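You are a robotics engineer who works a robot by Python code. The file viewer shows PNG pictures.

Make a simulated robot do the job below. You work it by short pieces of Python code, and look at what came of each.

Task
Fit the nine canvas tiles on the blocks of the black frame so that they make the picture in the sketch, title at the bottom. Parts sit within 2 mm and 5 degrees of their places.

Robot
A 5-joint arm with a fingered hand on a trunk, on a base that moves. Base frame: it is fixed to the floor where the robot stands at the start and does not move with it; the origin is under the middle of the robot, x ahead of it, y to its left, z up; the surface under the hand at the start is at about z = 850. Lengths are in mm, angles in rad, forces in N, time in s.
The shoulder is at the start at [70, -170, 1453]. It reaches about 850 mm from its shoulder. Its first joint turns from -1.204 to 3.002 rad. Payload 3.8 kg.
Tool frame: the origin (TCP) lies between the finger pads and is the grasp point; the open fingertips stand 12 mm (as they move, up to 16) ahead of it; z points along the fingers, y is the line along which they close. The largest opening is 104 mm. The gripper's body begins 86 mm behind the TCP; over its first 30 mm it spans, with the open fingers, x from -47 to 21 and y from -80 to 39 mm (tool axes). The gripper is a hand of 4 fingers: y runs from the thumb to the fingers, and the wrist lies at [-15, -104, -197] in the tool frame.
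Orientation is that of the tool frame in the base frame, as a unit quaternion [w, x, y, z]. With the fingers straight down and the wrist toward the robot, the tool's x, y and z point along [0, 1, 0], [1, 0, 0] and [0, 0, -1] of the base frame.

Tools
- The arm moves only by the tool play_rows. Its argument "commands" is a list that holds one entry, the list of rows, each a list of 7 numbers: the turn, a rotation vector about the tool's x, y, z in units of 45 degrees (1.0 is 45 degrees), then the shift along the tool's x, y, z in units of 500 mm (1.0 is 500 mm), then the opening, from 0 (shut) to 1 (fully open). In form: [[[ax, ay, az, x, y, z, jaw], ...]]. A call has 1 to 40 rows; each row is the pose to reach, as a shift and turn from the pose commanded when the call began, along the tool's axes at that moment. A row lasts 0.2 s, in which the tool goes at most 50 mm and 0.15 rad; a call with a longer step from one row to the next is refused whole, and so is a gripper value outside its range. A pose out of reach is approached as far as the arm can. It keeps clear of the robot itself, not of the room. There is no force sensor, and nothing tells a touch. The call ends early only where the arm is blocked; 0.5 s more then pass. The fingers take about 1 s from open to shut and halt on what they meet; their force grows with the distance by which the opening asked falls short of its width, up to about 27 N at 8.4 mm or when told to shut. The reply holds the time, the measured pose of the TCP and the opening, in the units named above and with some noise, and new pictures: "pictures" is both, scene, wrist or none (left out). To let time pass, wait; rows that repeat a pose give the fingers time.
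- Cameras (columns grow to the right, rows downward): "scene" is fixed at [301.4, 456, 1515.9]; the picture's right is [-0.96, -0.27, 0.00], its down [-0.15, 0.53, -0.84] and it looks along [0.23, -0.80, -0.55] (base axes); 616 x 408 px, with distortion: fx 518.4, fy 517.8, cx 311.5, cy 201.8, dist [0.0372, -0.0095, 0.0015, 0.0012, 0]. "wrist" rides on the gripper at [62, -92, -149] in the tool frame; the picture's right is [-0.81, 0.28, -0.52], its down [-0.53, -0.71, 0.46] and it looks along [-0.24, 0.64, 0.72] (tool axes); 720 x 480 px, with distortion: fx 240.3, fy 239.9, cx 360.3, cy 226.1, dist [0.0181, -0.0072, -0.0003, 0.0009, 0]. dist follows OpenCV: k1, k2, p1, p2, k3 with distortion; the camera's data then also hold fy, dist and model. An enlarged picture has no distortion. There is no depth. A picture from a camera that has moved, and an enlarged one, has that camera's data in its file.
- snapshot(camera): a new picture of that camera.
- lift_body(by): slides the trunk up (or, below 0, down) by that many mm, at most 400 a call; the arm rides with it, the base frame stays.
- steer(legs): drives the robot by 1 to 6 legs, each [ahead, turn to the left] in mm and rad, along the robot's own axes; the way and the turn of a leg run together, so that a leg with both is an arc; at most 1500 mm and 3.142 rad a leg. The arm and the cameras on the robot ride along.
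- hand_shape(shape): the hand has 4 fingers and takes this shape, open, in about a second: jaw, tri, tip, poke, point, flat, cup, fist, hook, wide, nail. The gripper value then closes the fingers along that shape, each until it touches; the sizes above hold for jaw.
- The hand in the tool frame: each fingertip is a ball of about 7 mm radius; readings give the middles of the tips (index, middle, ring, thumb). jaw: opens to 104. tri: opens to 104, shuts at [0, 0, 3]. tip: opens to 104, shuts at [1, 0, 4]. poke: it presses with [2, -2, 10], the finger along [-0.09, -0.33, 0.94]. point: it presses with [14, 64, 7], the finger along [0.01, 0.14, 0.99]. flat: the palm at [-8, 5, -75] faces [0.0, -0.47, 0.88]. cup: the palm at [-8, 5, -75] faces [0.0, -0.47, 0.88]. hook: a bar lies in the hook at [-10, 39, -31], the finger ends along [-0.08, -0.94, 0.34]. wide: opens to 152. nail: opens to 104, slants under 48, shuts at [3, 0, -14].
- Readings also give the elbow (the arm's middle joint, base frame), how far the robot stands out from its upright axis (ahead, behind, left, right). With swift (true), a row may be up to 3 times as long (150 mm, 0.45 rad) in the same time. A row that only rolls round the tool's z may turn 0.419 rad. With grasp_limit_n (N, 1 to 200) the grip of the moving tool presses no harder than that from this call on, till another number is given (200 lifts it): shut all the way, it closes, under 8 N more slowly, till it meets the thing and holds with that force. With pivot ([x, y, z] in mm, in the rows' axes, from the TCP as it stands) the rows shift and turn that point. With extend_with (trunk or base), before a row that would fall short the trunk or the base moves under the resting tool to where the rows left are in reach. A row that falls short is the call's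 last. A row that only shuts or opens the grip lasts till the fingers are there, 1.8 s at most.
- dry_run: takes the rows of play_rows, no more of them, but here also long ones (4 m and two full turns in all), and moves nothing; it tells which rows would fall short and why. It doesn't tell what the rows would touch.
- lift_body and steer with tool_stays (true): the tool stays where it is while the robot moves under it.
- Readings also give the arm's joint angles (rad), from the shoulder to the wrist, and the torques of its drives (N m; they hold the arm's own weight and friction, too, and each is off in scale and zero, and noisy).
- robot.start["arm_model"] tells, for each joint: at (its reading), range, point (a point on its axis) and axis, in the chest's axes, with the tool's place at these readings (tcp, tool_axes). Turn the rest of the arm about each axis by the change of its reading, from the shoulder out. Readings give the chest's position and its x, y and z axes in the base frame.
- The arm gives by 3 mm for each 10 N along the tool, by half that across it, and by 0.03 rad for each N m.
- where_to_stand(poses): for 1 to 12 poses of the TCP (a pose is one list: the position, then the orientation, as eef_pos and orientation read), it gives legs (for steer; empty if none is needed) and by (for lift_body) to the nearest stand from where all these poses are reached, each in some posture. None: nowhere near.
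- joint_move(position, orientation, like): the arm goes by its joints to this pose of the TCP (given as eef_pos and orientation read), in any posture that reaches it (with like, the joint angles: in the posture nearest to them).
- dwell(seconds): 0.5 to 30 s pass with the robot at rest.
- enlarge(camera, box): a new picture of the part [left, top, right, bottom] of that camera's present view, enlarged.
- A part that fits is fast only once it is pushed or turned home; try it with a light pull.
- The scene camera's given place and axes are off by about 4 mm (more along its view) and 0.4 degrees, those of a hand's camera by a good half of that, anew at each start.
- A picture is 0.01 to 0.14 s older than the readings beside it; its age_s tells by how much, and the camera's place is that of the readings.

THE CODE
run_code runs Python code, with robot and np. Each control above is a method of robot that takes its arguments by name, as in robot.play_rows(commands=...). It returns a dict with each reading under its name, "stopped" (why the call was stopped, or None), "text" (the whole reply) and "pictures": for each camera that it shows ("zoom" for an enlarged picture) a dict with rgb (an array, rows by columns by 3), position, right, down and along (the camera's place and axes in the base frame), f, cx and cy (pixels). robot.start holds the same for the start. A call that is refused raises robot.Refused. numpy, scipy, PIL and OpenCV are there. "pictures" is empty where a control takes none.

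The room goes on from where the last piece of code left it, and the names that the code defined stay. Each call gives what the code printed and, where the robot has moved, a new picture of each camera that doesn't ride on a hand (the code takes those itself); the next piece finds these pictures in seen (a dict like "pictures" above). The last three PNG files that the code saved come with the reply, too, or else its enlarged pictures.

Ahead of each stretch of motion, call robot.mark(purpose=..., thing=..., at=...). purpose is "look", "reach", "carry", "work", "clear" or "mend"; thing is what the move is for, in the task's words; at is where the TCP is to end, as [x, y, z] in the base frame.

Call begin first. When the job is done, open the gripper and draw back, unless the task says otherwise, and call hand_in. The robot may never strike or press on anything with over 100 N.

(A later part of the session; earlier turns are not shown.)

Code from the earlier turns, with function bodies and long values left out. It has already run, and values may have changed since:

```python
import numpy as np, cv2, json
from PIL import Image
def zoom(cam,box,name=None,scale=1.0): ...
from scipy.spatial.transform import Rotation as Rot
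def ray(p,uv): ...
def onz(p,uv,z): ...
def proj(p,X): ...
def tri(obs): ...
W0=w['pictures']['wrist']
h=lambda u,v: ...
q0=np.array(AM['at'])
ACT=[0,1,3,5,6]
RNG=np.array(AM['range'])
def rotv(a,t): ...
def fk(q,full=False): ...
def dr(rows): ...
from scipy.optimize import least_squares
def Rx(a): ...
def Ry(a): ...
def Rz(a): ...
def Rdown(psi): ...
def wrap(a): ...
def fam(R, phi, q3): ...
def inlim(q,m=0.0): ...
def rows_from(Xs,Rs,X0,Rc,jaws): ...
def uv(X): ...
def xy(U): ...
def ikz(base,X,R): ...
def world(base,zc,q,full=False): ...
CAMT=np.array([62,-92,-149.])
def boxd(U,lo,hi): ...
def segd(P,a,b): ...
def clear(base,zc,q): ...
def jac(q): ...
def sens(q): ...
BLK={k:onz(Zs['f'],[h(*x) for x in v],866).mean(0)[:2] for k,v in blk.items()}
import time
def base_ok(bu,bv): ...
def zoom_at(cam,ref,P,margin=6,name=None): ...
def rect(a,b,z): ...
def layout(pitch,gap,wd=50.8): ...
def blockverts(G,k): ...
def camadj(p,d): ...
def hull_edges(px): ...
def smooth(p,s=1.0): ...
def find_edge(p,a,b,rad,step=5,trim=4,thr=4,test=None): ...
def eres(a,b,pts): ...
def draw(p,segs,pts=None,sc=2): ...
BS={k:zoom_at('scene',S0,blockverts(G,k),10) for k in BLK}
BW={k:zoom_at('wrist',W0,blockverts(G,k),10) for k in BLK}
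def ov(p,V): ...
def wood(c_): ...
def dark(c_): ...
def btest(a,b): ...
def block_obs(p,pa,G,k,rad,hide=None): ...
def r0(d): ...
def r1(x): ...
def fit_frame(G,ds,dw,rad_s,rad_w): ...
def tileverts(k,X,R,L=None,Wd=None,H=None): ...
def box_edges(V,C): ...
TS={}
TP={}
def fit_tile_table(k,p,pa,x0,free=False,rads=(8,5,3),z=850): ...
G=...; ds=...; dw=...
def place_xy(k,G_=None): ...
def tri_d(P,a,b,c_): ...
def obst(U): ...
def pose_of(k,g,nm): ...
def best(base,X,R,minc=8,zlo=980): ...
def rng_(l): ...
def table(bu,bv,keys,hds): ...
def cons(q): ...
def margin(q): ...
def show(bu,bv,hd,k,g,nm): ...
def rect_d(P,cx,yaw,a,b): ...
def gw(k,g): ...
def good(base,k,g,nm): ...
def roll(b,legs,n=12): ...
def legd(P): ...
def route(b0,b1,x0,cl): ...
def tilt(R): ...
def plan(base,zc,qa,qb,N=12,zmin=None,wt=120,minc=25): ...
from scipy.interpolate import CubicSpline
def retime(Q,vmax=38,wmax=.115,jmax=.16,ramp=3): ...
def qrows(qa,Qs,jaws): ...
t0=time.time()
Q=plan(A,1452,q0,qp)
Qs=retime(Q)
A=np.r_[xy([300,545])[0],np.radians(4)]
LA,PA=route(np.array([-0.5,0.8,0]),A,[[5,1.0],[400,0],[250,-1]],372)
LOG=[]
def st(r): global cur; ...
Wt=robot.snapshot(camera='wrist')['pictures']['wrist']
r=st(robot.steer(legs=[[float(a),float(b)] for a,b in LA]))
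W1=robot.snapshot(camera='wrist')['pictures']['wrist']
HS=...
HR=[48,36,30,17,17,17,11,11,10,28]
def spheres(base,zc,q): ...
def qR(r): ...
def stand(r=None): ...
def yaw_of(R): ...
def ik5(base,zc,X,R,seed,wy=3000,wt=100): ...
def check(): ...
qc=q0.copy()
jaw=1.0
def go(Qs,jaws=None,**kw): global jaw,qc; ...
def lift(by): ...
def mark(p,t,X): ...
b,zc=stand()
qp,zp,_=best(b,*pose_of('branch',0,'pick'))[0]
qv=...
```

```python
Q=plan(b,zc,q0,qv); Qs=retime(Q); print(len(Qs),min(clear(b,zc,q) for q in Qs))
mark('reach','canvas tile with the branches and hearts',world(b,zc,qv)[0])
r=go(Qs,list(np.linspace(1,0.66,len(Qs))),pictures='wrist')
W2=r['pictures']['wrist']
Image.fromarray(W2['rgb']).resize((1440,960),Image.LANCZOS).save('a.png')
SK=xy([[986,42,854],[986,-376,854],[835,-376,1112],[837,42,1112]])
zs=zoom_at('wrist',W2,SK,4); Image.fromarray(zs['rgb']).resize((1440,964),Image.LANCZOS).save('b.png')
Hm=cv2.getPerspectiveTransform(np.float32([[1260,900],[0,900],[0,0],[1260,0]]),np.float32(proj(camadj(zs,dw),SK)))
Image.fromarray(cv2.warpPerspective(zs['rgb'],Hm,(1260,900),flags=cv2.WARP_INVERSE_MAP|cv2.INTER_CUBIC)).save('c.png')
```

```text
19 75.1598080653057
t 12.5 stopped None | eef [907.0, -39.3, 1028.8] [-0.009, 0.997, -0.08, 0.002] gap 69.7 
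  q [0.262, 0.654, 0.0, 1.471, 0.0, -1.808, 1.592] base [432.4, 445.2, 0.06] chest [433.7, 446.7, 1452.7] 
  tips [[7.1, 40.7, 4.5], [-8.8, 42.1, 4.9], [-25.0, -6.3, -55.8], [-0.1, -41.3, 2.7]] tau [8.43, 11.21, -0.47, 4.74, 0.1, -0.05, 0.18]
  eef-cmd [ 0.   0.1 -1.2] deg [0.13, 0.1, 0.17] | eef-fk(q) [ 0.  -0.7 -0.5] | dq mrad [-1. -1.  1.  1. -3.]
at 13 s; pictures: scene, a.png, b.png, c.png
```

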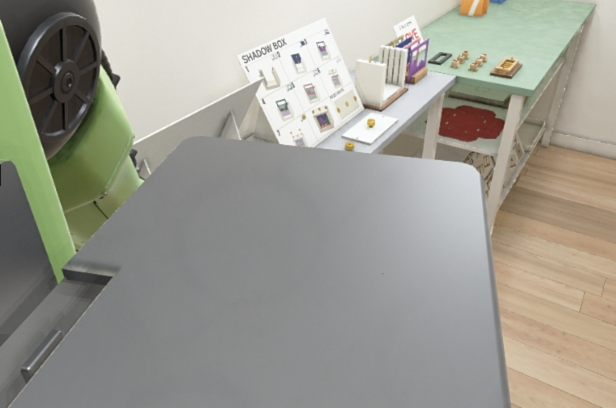

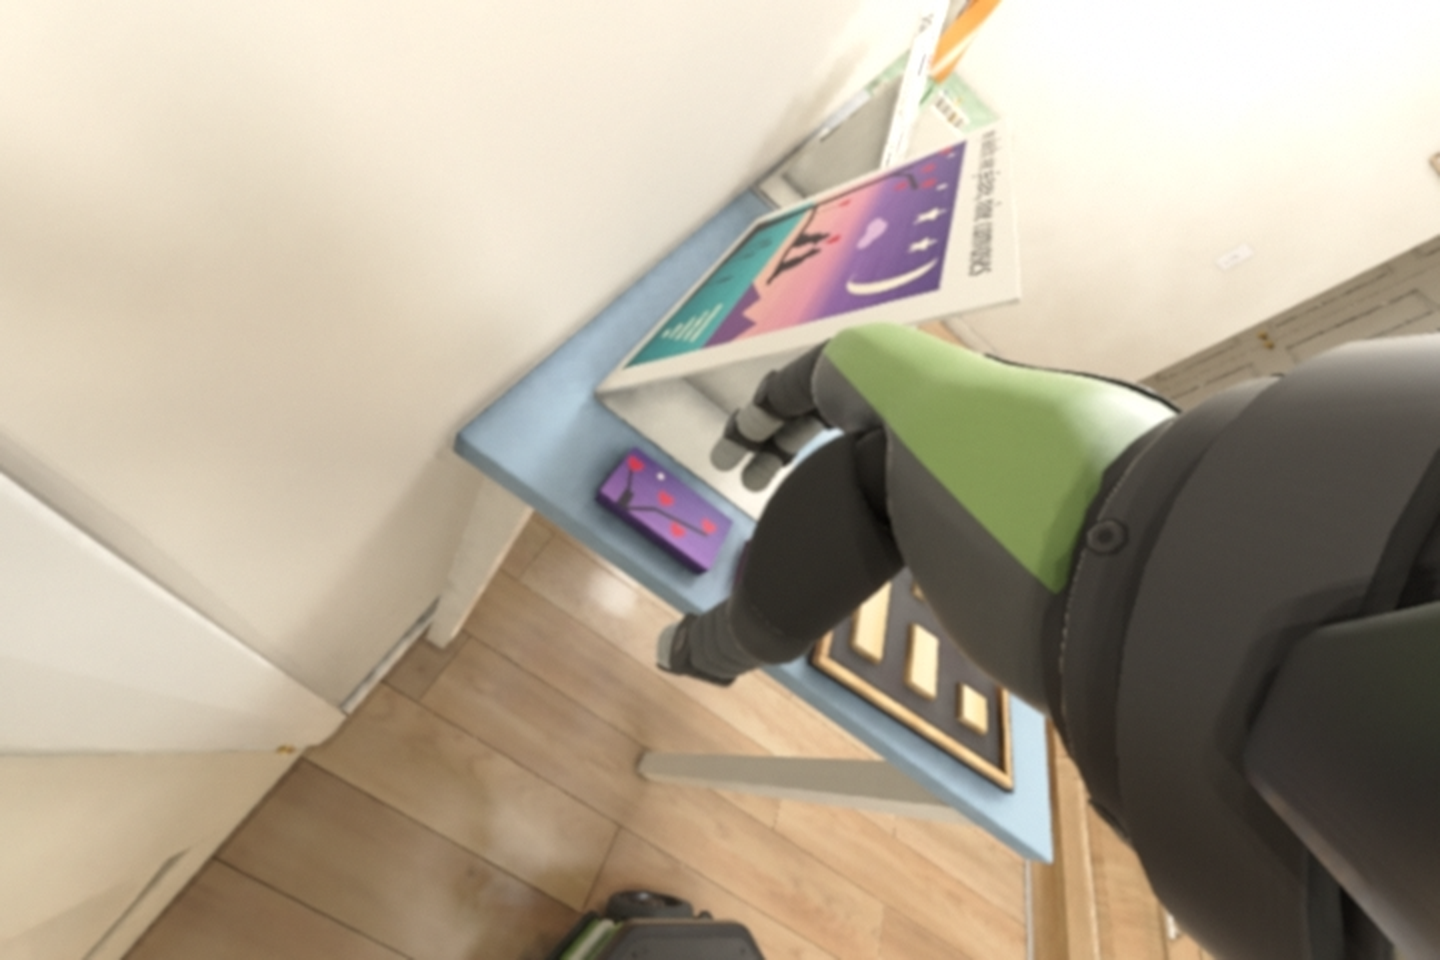

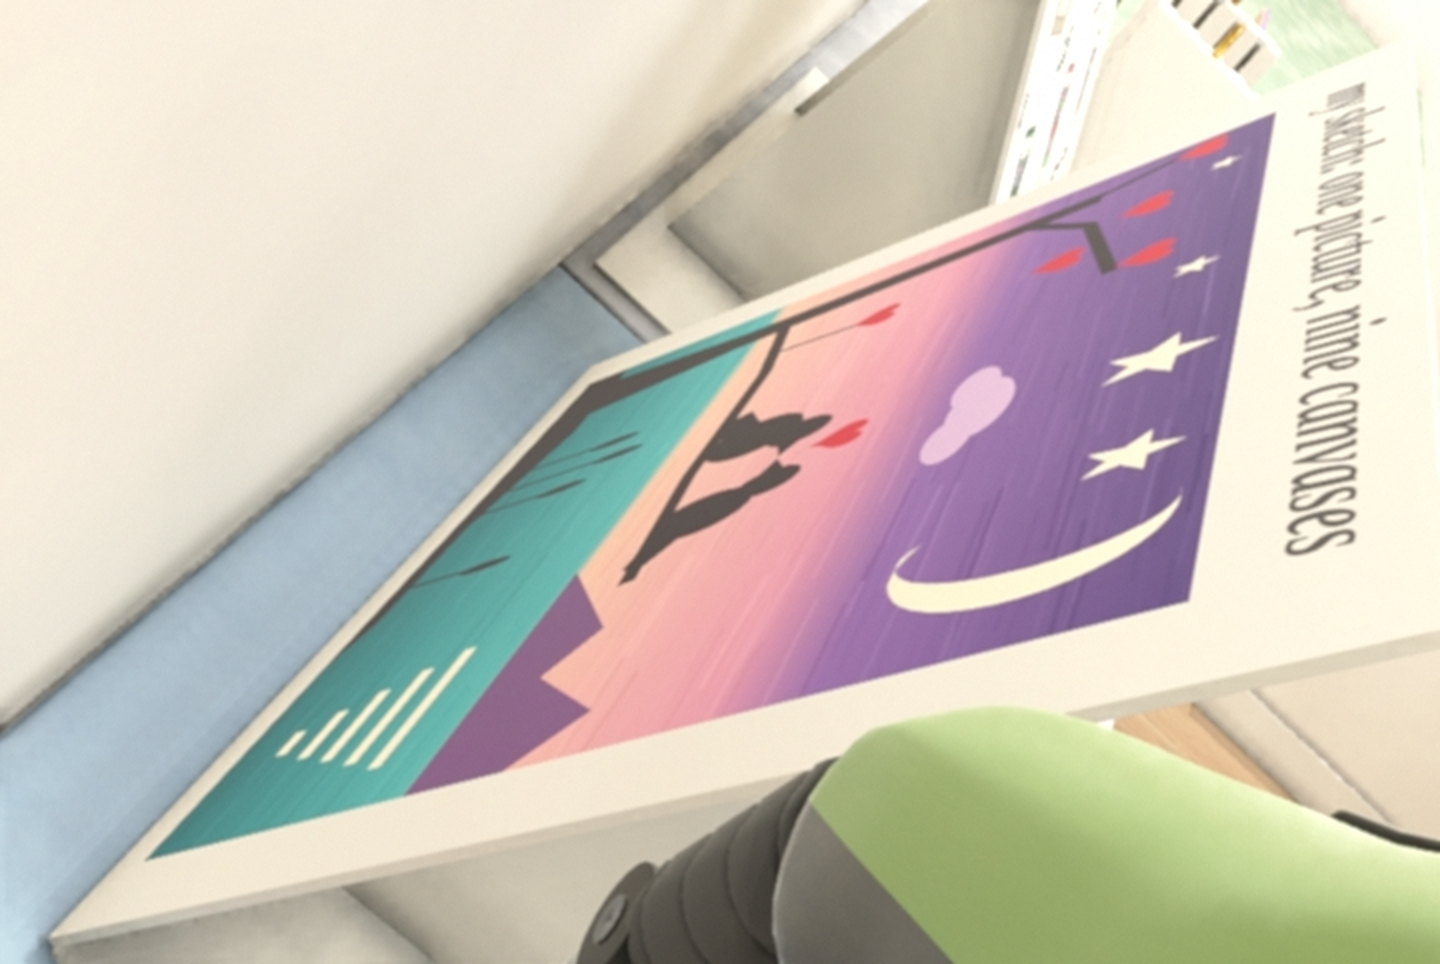

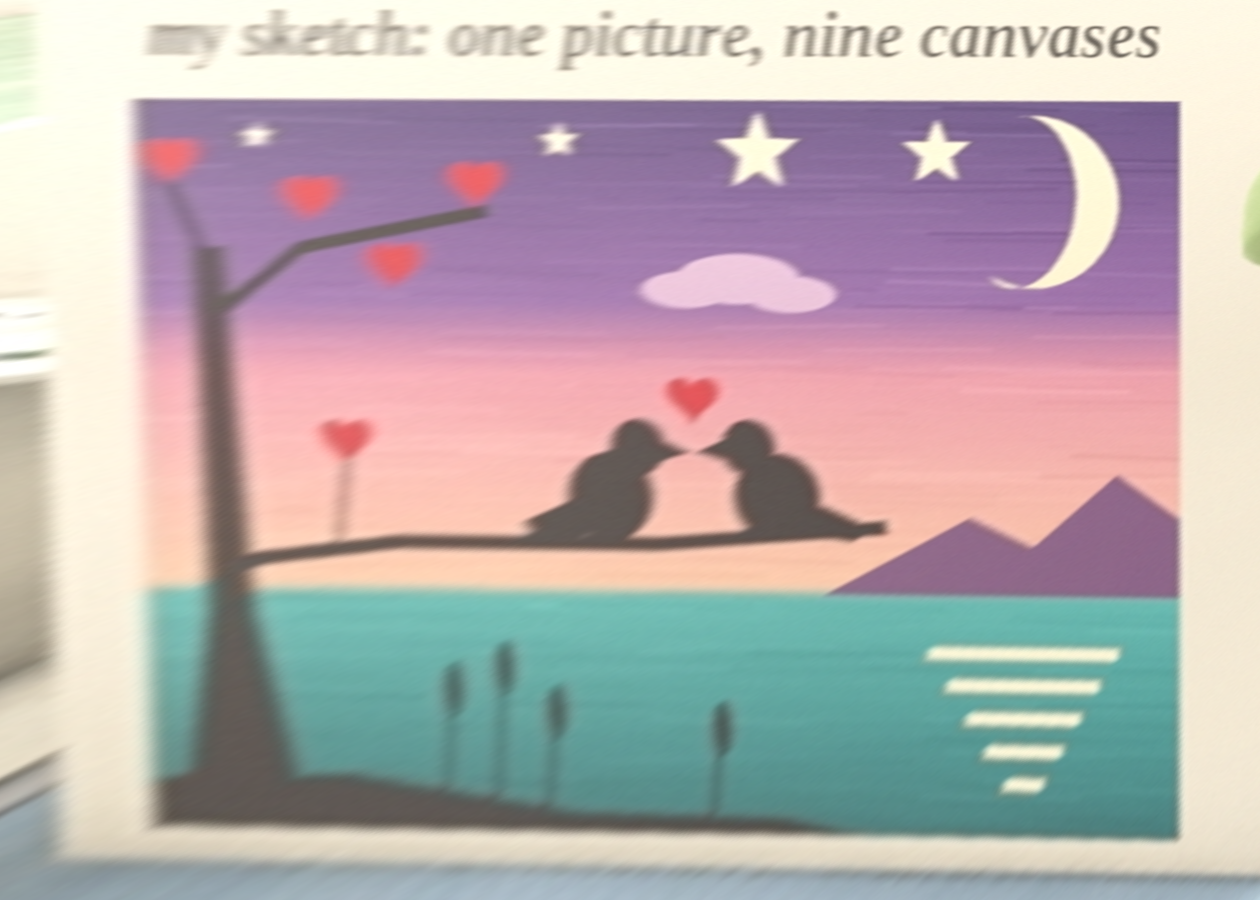

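```python
def ext(p,ref):
    o=dict(p)
    for k_ in ('position','right','down','along'): o[k_]=ref[k_]
    return o
ST=[]
ST.append(dict(ref=W0,blocks={k:ext(BW[k],W0) for k in BW},tiles={}))
def tile_tab(k,z=None,x=None):
    x=TP[k] if x is None else x
    return tileverts(k,np.r_[x[:2],ZT if z is None else z],Rz(np.radians(x[2])))
ZT=850.
s2=dict(ref=W2,blocks={},tiles={})
s2['tiles']['branch']=ext(zoom_at('wrist',camadj(W2,dw),tile_tab('branch'),10),W2)
for k in ('trunk','root','branch'): s2['blocks'][k]=ext(zoom_at('wrist',camadj(W2,dw),blockverts(G,k),14),W2)
def ovt(p,pa,V,sc=2):
    px=proj(pa,V); return draw(p,[(px[i],px[j]) for i,j in box_edges(V,pa['position'])],None,sc)
p=s2['tiles']['branch']; Image.fromarray(ovt(p,camadj(p,dw),tile_tab('branch'))).save('a.png')
p=s2['blocks']['trunk']; Image.fromarray(ov(camadj(p,dw),blockverts(G,'trunk'))).save('b.png')
zl=zoom('wrist',[240,340,420,480],'c.png',1.5)
print(uv(onz(camadj(W2,dw),[h(640,765),h(650,780),h(646,751)],0)))
```

```text
[[479.4 119.3   0. ]
 [443.9 133.2   0. ]
 [479.7  90.8   0. ]]
at 13 s; pictures: a.png, b.png, c.png
```

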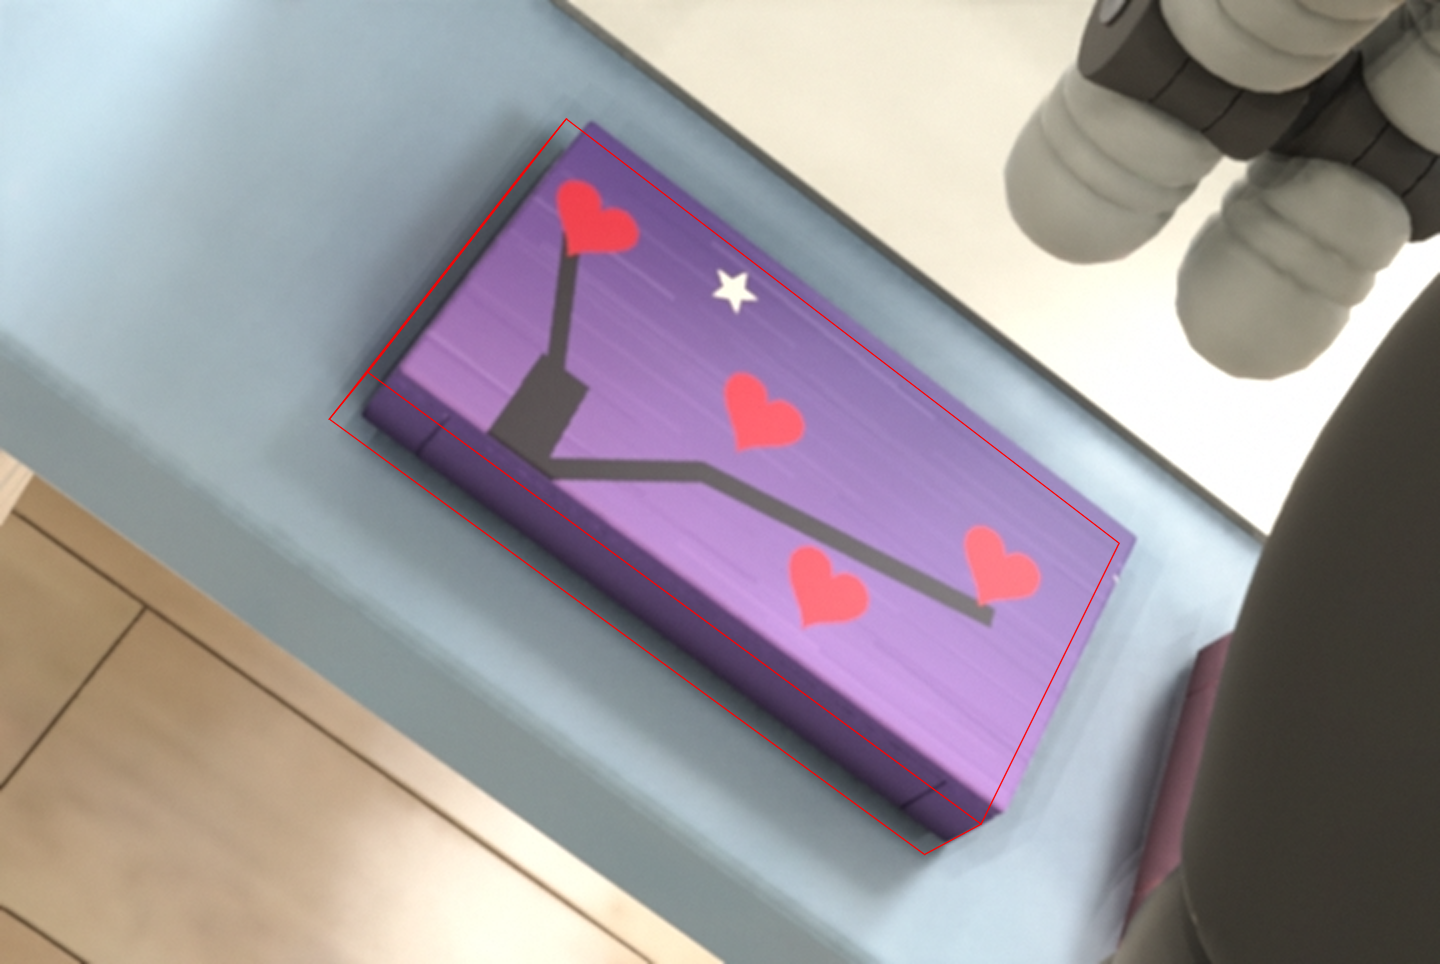

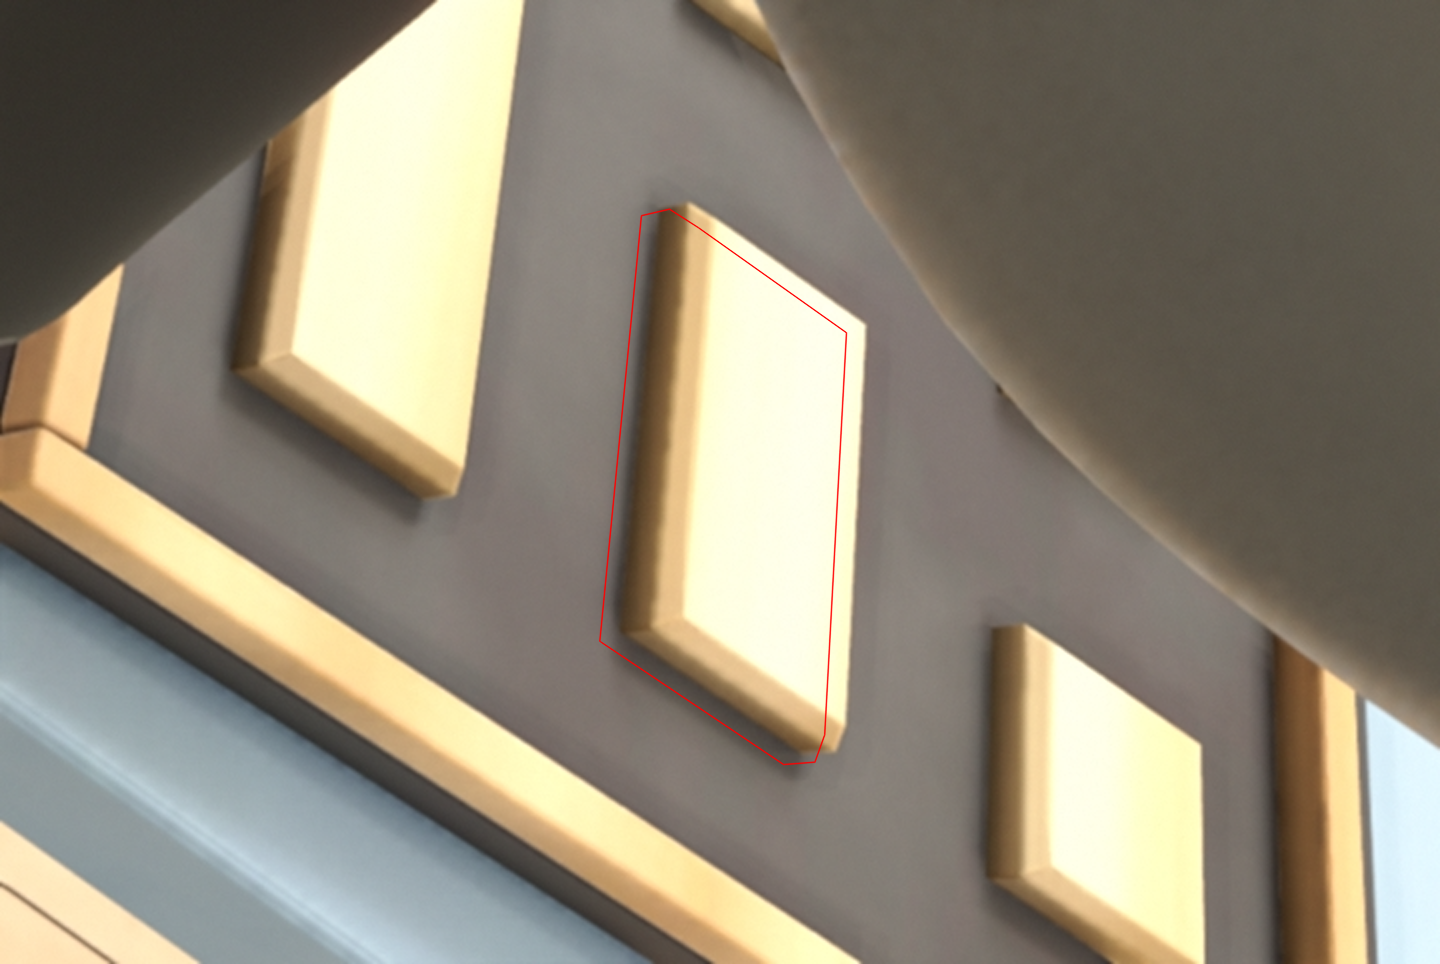

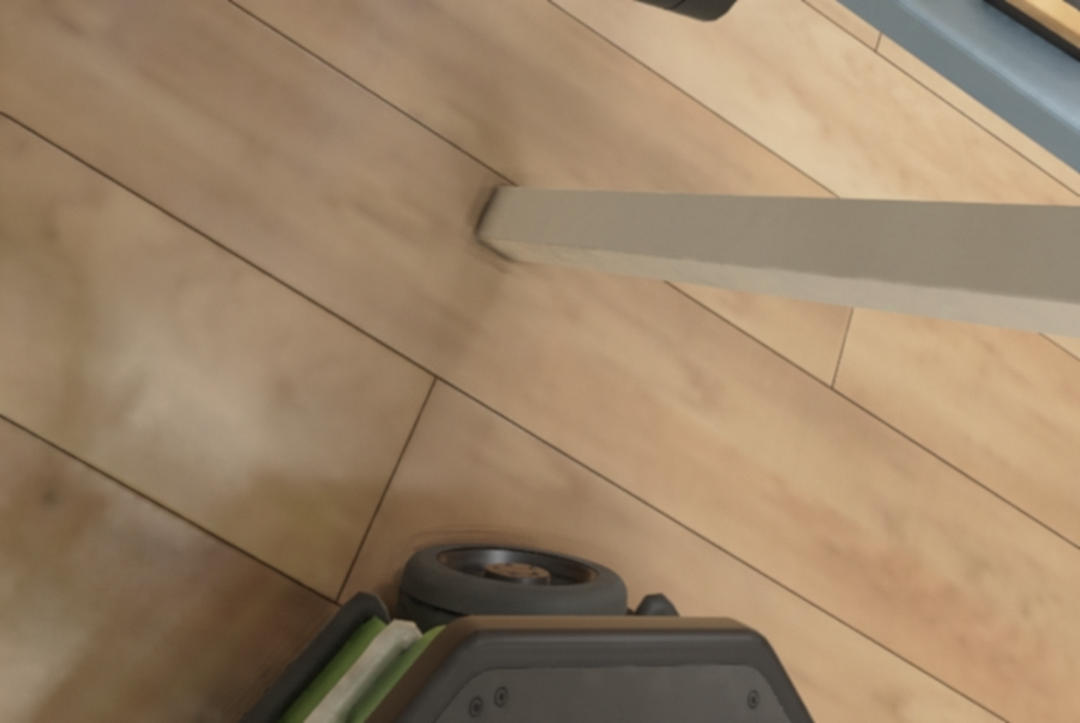

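```python
MOUNT=[]
def add_mount(p,r):
    R=qR(r); B=np.c_[p['right'],p['down'],p['along']]
    MOUNT.append((R.T@(p['position']-r['eef_pos']),R.T@B))
add_mount(W0,robot.start); add_mount(W2,cur); add_mount(W1,LOG[1]); add_mount(Wt,LOG[0])
for m in MOUNT: print(m[0],np.round(m[1].T.ravel(),4).tolist())
def toolcam(p):
    t=np.mean([m[0] for m in MOUNT],0); u_,_,v_=np.linalg.svd(np.mean([m[1] for m in MOUNT],0)); B=u_@v_
    o=dict(p); o['position']=t; o['right'],o['down'],o['along']=B.T; return o
def tipzoom(i,name=None):
    tp=np.array(cur['fingertips'][i]); return zoom_at('wrist',camadj(toolcam(W2),dw),tp+np.vstack([np.eye(3),-np.eye(3)])*14,4)
def circ(pa,c_,r_=7):
    d=c_-pa['position']; D=np.linalg.norm(d); d/=D; e1=np.cross(d,pa['down']); e1/=np.linalg.norm(e1); e2=np.cross(d,e1)
    a=np.linspace(0,2*np.pi,60)[:,None]; return proj(pa,c_+(np.cos(a)*e1+np.sin(a)*e2)*r_)
ims=[];TZ=[]
for i in (0,3):
    p=tipzoom(i); pa=camadj(toolcam(p),dw); segs=[]
    for j in (0,1,3):
        cc=circ(pa,np.array(cur['fingertips'][j])); segs+=list(zip(cc[:-1],cc[1:]))
    ims.append(draw(p,segs)); TZ.append(p)
Image.fromarray(ims[0]).save('a.png');Image.fromarray(ims[1]).save('b.png')
```

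```text
[  59.4  -92.  -149.2] [-0.8116, 0.2738, -0.5162, -0.5309, -0.7145, 0.4557, -0.244, 0.644, 0.7252]
[  62.4  -90.3 -149.1] [-0.8117, 0.2743, -0.5157, -0.5316, -0.7127, 0.4577, -0.2419, 0.6457, 0.7242]
[  60.4  -92.7 -147.9] [-0.8108, 0.2765, -0.5158, -0.5324, -0.7144, 0.454, -0.243, 0.6428, 0.7265]
[  59.5  -92.  -149.2] [-0.8115, 0.2738, -0.5163, -0.531, -0.7145, 0.4557, -0.2441, 0.644, 0.7251]
at 13 s; pictures: a.png, b.png
```

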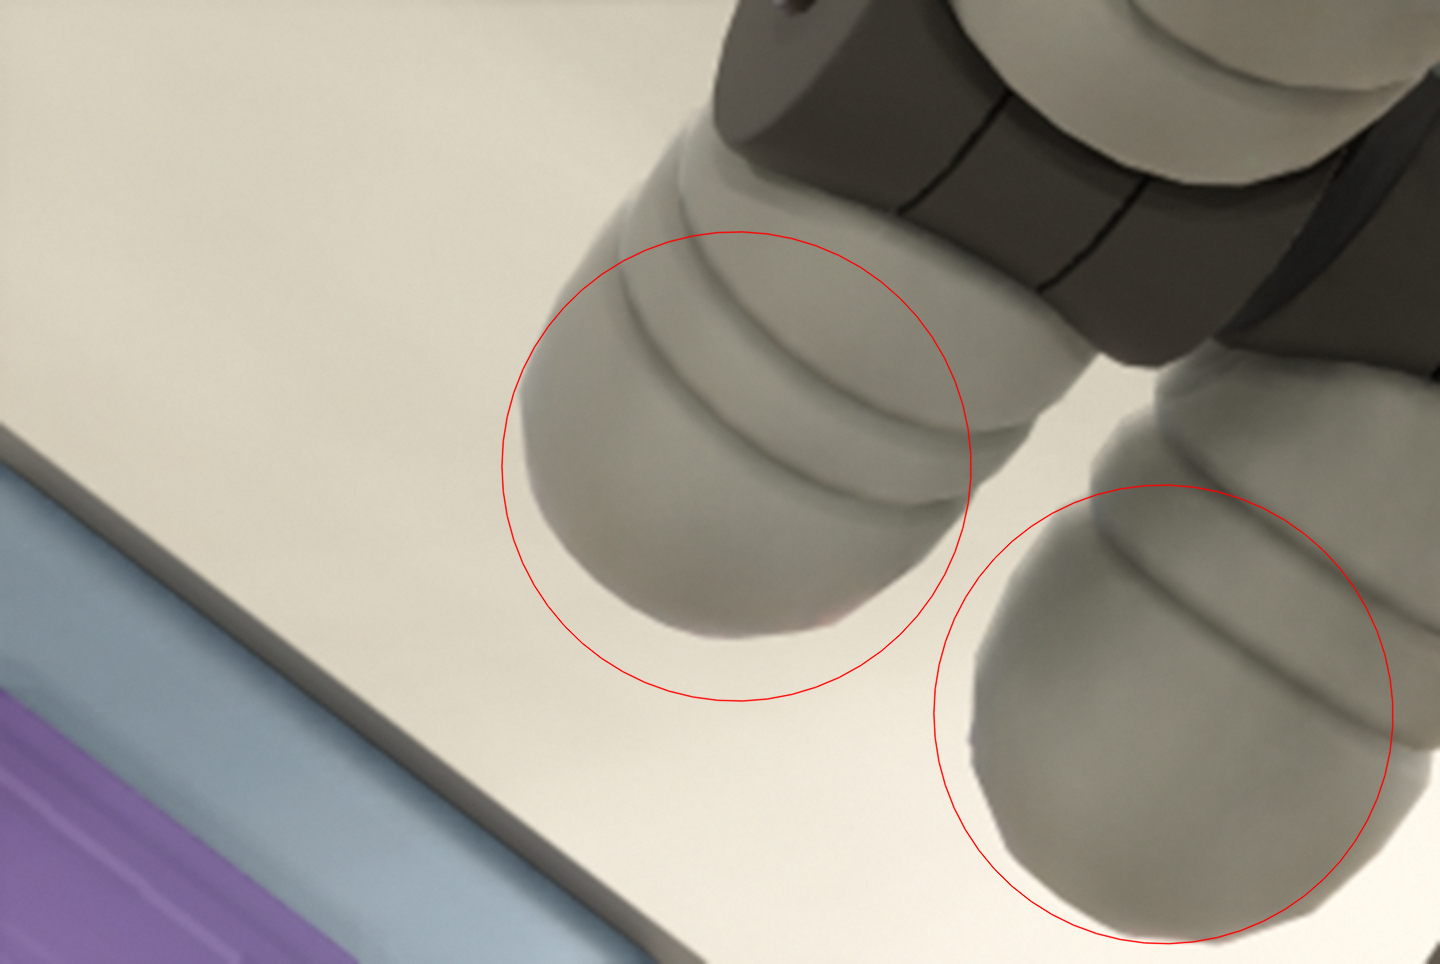

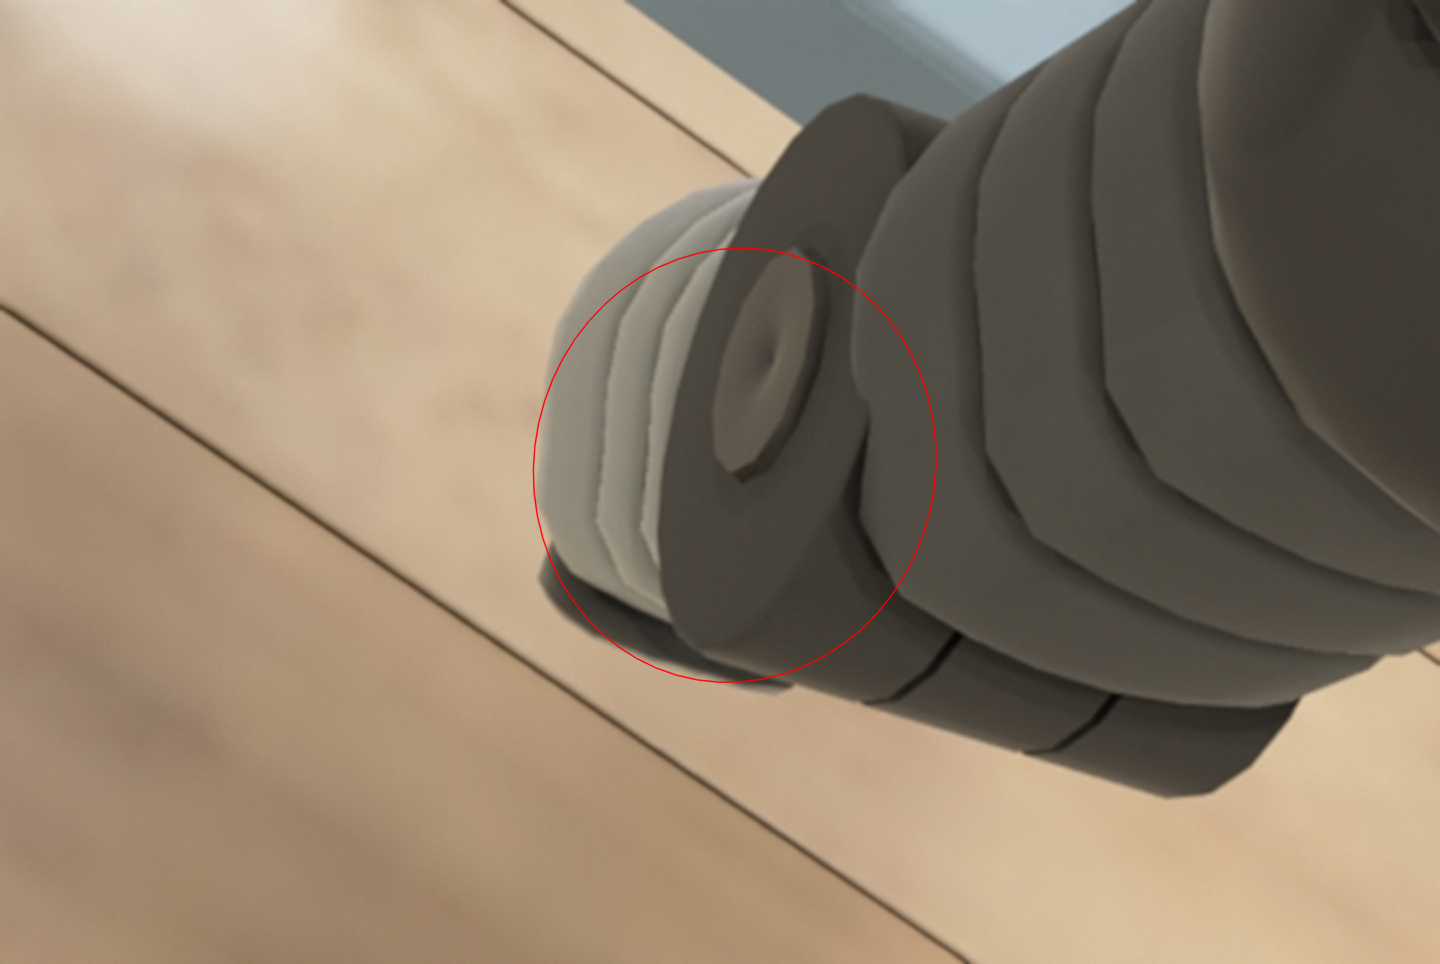

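```python
M0=toolcam({}); M0['position']=np.array([62,-92,-149.])
def wcam(p,X,R,d=None,e=None):
    """picture p with its place from the tool's pose X,R (changed by e: turn, shift in base axes) and the mount (changed by d)"""
    m=camadj(M0,dw if d is None else d)
    if e is not None: R=Rot.from_rotvec(e[:3]).as_matrix()@R; X=X+e[3:]
    o=dict(p); o['position']=X+R@m['position']
    for k_ in ('right','down','along'): o[k_]=R@m[k_]
    return o
I3=np.eye(3); O3=np.zeros(3)
def tool_now():
    b,zc=stand(); X,R=world(b,zc,np.array(cur['joint angles']))
    X2,R2=np.array(cur['eef_pos']),qR(cur)
    return (X+X2)/2,Rot.from_rotvec(Rot.from_matrix(R2@R.T).as_rotvec()/2).as_matrix()@R
ST[0].update(X=np.array([378,-325.15,1076.45]),R=Rdown(0),e=np.zeros(6))
X,R=tool_now(); s2.update(X=X,R=R,e=np.zeros(6)); ST.append(s2)
TIPOBS=[(TZ[0],np.array(cur['fingertips'][0]),h(746,413)),(TZ[0],np.array(cur['fingertips'][1]),h(1197,718))]
def tile_obs(p,pa,V,rad,inner=True,thr=2.5):
    px=proj(pa,V)
    return [(i,j,pts) for (i,j),c_ in box_edges(V,pa['position']).items() if c_==1 or (inner and i>=4) for pts in [find_edge(p,px[i],px[j],rad,thr=thr,trim=max(5,rad))] if len(pts)>=3]
def bundle(rad_w,rad_s=4):
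    global G,ds,dw,ZT
    keys=list(TP); O=[]
    for k in BLK: O.append((-1,'b',k,BS[k],block_obs(BS[k],camadj(BS[k],ds),G,k,rad_s)))
    for k in TP: O.append((-1,'t',k,TS[k],tile_obs(TS[k],camadj(TS[k],ds),tile_tab(k),rad_s,False)))
    for n,s in enumerate(ST):
        for k,p in s['blocks'].items(): O.append((n,'b',k,p,block_obs(p,wcam(p,s['X'],s['R'],None,s['e']),G,k,rad_w)))
        for k,p in s['tiles'].items(): O.append((n,'t',k,p,tile_obs(p,wcam(p,s['X'],s['R'],None,s['e']),tile_tab(k),rad_w)))
    O=[(n,t_,k,{a:b for a,b in p.items() if a not in('rgb','_s')},[(i,j,pts[np.unique(np.linspace(0,len(pts)-1,6).astype(int))]) for i,j,pts in o]) for n,t_,k,p,o in O if o]
    def res(x):
        G_=G.copy(); G_[:4]=x[:4]; zt=x[4]; ds_=x[5:11]; dw_=x[11:17]; tp=x[17:44].reshape(9,3); E=x[44:].reshape(-1,6); r=[]
        for n,t_,k,p,o in O:
            pa=camadj(p,ds_) if n<0 else wcam(p,ST[n]['X'],ST[n]['R'],dw_,E[n])
            px=proj(pa,blockverts(G_,k) if t_=='b' else tile_tab(k,zt,tp[keys.index(k)]))
            for i,j,pts in o:
                e=eres(px[i],px[j],pts)/1.5; r.append(np.sign(e)*np.sqrt(np.log1p(e*e)))
        n0=sum(len(a) for a in r)
        r.append(ds_/np.array([.007]*3+[4,4,6])); r.append(dw_/np.array([.004]*3+[2.5]*3))
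        r.append((E/np.array([.002]*3+[.8]*3)).ravel()); r.append([(zt-850)/2,(G_[3]-zt-8)/.5])
        for p,c_,o in TIPOBS:
            pa=wcam(p,O3,I3,dw_); r.append((proj(pa,c_)[0]-o)*np.linalg.norm(c_-pa['position'])/p['f']/.8)
        res.n0=n0
        return np.concatenate(r)
    x0=np.r_[G[:4],ZT,ds,dw,np.ravel([TP[k] for k in keys]),np.ravel([s['e'] for s in ST])]
    s_=least_squares(res,x0,x_scale='jac',max_nfev=15); x=s_.x
    G=G.copy(); G[:4]=x[:4]; ZT=x[4]; ds=x[5:11]; dw=x[11:17]
    for i,k in enumerate(keys): TP[k]=x[17+3*i:20+3*i]
    for n,s in enumerate(ST): s['e']=x[44+6*n:50+6*n]
    print('n',res.n0,'med px',round(np.median(abs(s_.fun[:res.n0]))*1.5,2),'G',np.round(G[:4],2).tolist(),'ZT',round(ZT,2),'ds',np.round(ds,4).tolist(),'dw',np.round(dw,4).tolist())
    print('  e',[np.round(s['e']*[1e3,1e3,1e3,1,1,1],1).tolist() for s in ST])
t0=time.time()
dw=dw+np.r_[0,0,0,np.c_[M0['right'],M0['down'],M0['along']].T@np.array([-2.6,0,0])]
p=s2['tiles']['branch']; print(proj(wcam(p,s2['X'],s2['R']),tile_tab('branch'))*2)
for rw in (20,10,5): bundle(rw,8 if rw>10 else 4)
print(time.time()-t0,TP['branch'],TP['hill'])
Image.fromarray(ovt(p,wcam(p,s2['X'],s2['R'],None,s2['e']),tile_tab('branch'))).save('a.png')
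```

```text
[[ 511.3  142.6]
 [ 314.8  389.6]
 [ 909.3  825.2]
 [1049.   552.7]
 [ 552.    91.3]
 [ 352.6  341.9]
 [ 965.2  794.2]
 [1104.4  516. ]]
n 778 med px 0.29 G [582.74, -182.36, -12.96, 858.65] ZT 849.45 ds [-0.0087, 0.0024, 0.002, 0.7265, -3.3144, -3.2482] dw [0.0004, -0.0012, -0.0002, -0.2144, 1.7324, 0.4892]
  e [[-0.9, 0.2, -1.2, -0.0, 0.0, 0.7], [-0.5, -1.1, 1.5, 0.1, -0.0, -0.7]]
n 856 med px 0.3 G [582.67, -182.2, -12.91, 858.99] ZT 849.53 ds [-0.0083, 0.0019, 0.0015, 1.0307, -3.1384, -3.1475] dw [0.0005, -0.0011, -0.0008, -0.2828, 1.7321, 0.4252]
  e [[-0.8, -0.1, -1.1, -0.1, 0.1, 0.9], [-0.1, -0.9, 1.5, 0.1, -0.1, -1.0]]
n 910 med px 0.31 G [582.6, -182.21, -12.9, 859.12] ZT 849.59 ds [-0.0083, 0.0018, 0.0014, 1.1547, -3.2425, -3.1626] dw [0.0008, -0.0006, -0.0006, -0.3984, 1.8008, 0.2196]
  e [[-0.8, 0.1, -0.9, -0.1, 0.1, 0.9], [-0.5, -0.9, 1.3, 0.1, -0.0, -1.0]]
34.73832178115845 [ 875.5 -138.4 -106.1] [ 775.1 -115.9   -7.4]
at 13 s; pictures: a.png
```

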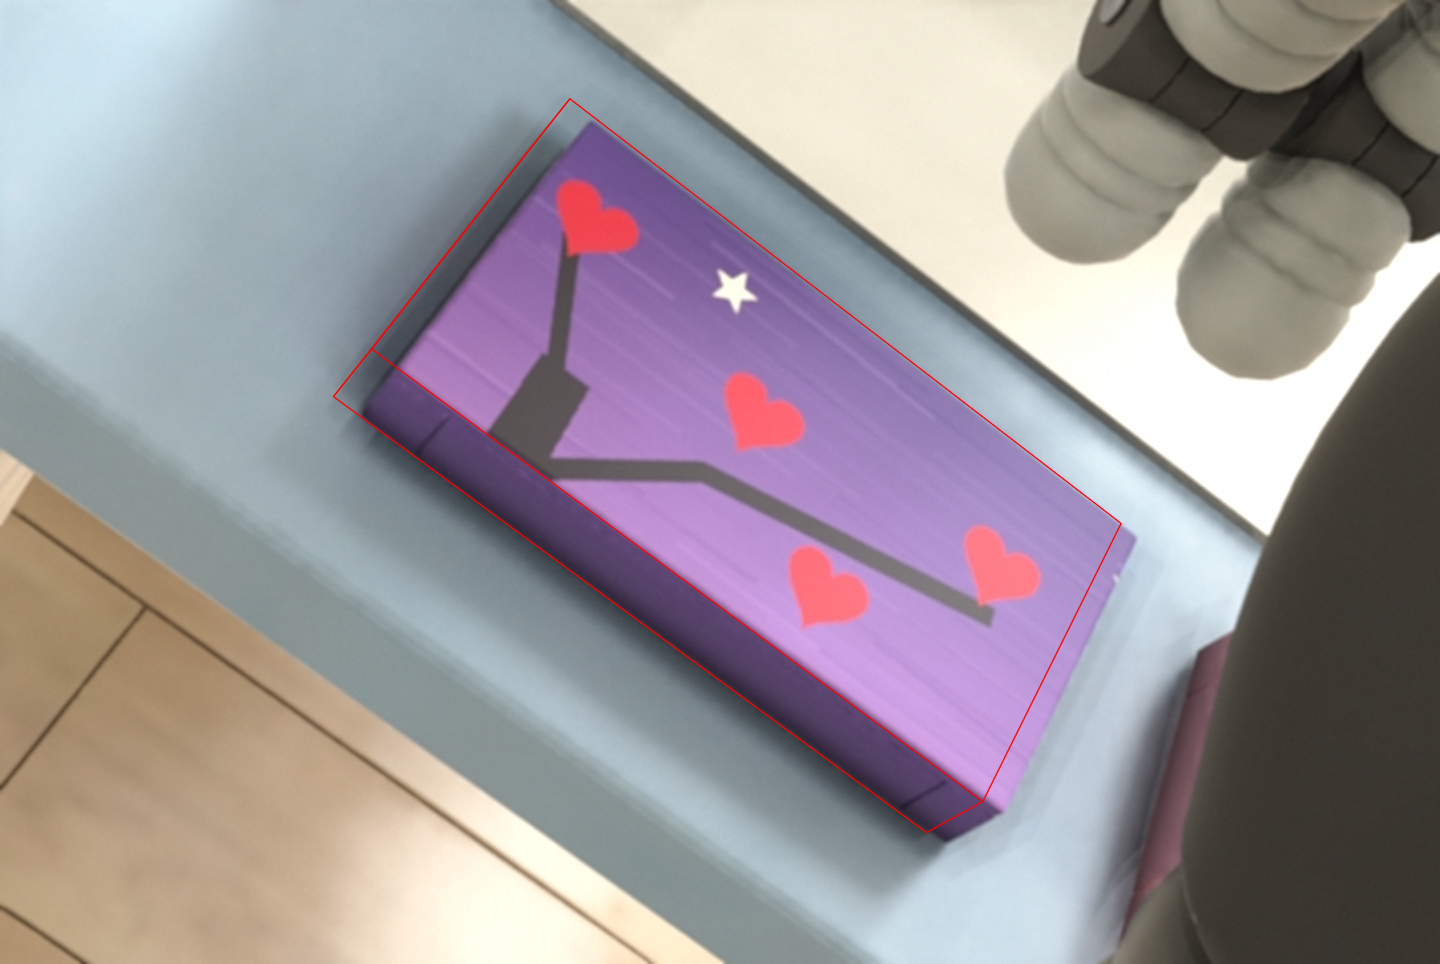

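```python
cn={4:(591,122),5:(400,369),6:(1004,811),7:(1137,538),1:(362,414),2:(947,843)}
pt=s2['tiles']['branch']; pb=s2['blocks']['trunk']
cb={}
pxb=proj(wcam(pb,s2['X'],s2['R'],None,s2['e']),blockverts(G,'trunk'))*2; print(pxb)
Image.fromarray(ov(wcam(pb,s2['X'],s2['R'],None,s2['e']),blockverts(G,'trunk'))).save('b.png')
def r2(x):
    px=proj(wcam(pt,s2['X'],s2['R'],None,s2['e']),tile_tab('branch',x[3],x[:3]))
    return np.concatenate([px[i]-h(*v) for i,v in cn.items()])
s=least_squares(r2,np.r_[TP['branch'],850]); print(s.x,s.fun,uv(s.x[:2]-TP['branch'][:2]))
for k in ('root','branch'):
    p=s2['blocks'][k]; Image.fromarray(ov(wcam(p,s2['X'],s2['R'],None,s2['e']),blockverts(G,k))).save({'root':'a.png','branch':'c.png'}[k])
```

```text
[[616.1 626.9]
 [800.2 750.8]
 [825.8 321.9]
 [656.9 202.2]
 [646.4 623.2]
 [831.6 748.2]
 [854.9 316.3]
 [685.1 195.6]
 [680.7 612. ]
 [841.4 720.8]
 [862.4 319.4]
 [714.2 214. ]]
[ 870.4 -139.5 -105.9  845.7] [ 0.7 -1.   0.3  0.2 -0.6  0.7 -0.2 -0.8 -0.1  0.8 -0.1 -0.1] [[-4.6 -2.4]]
at 13 s; pictures: b.png, a.png, c.png
```

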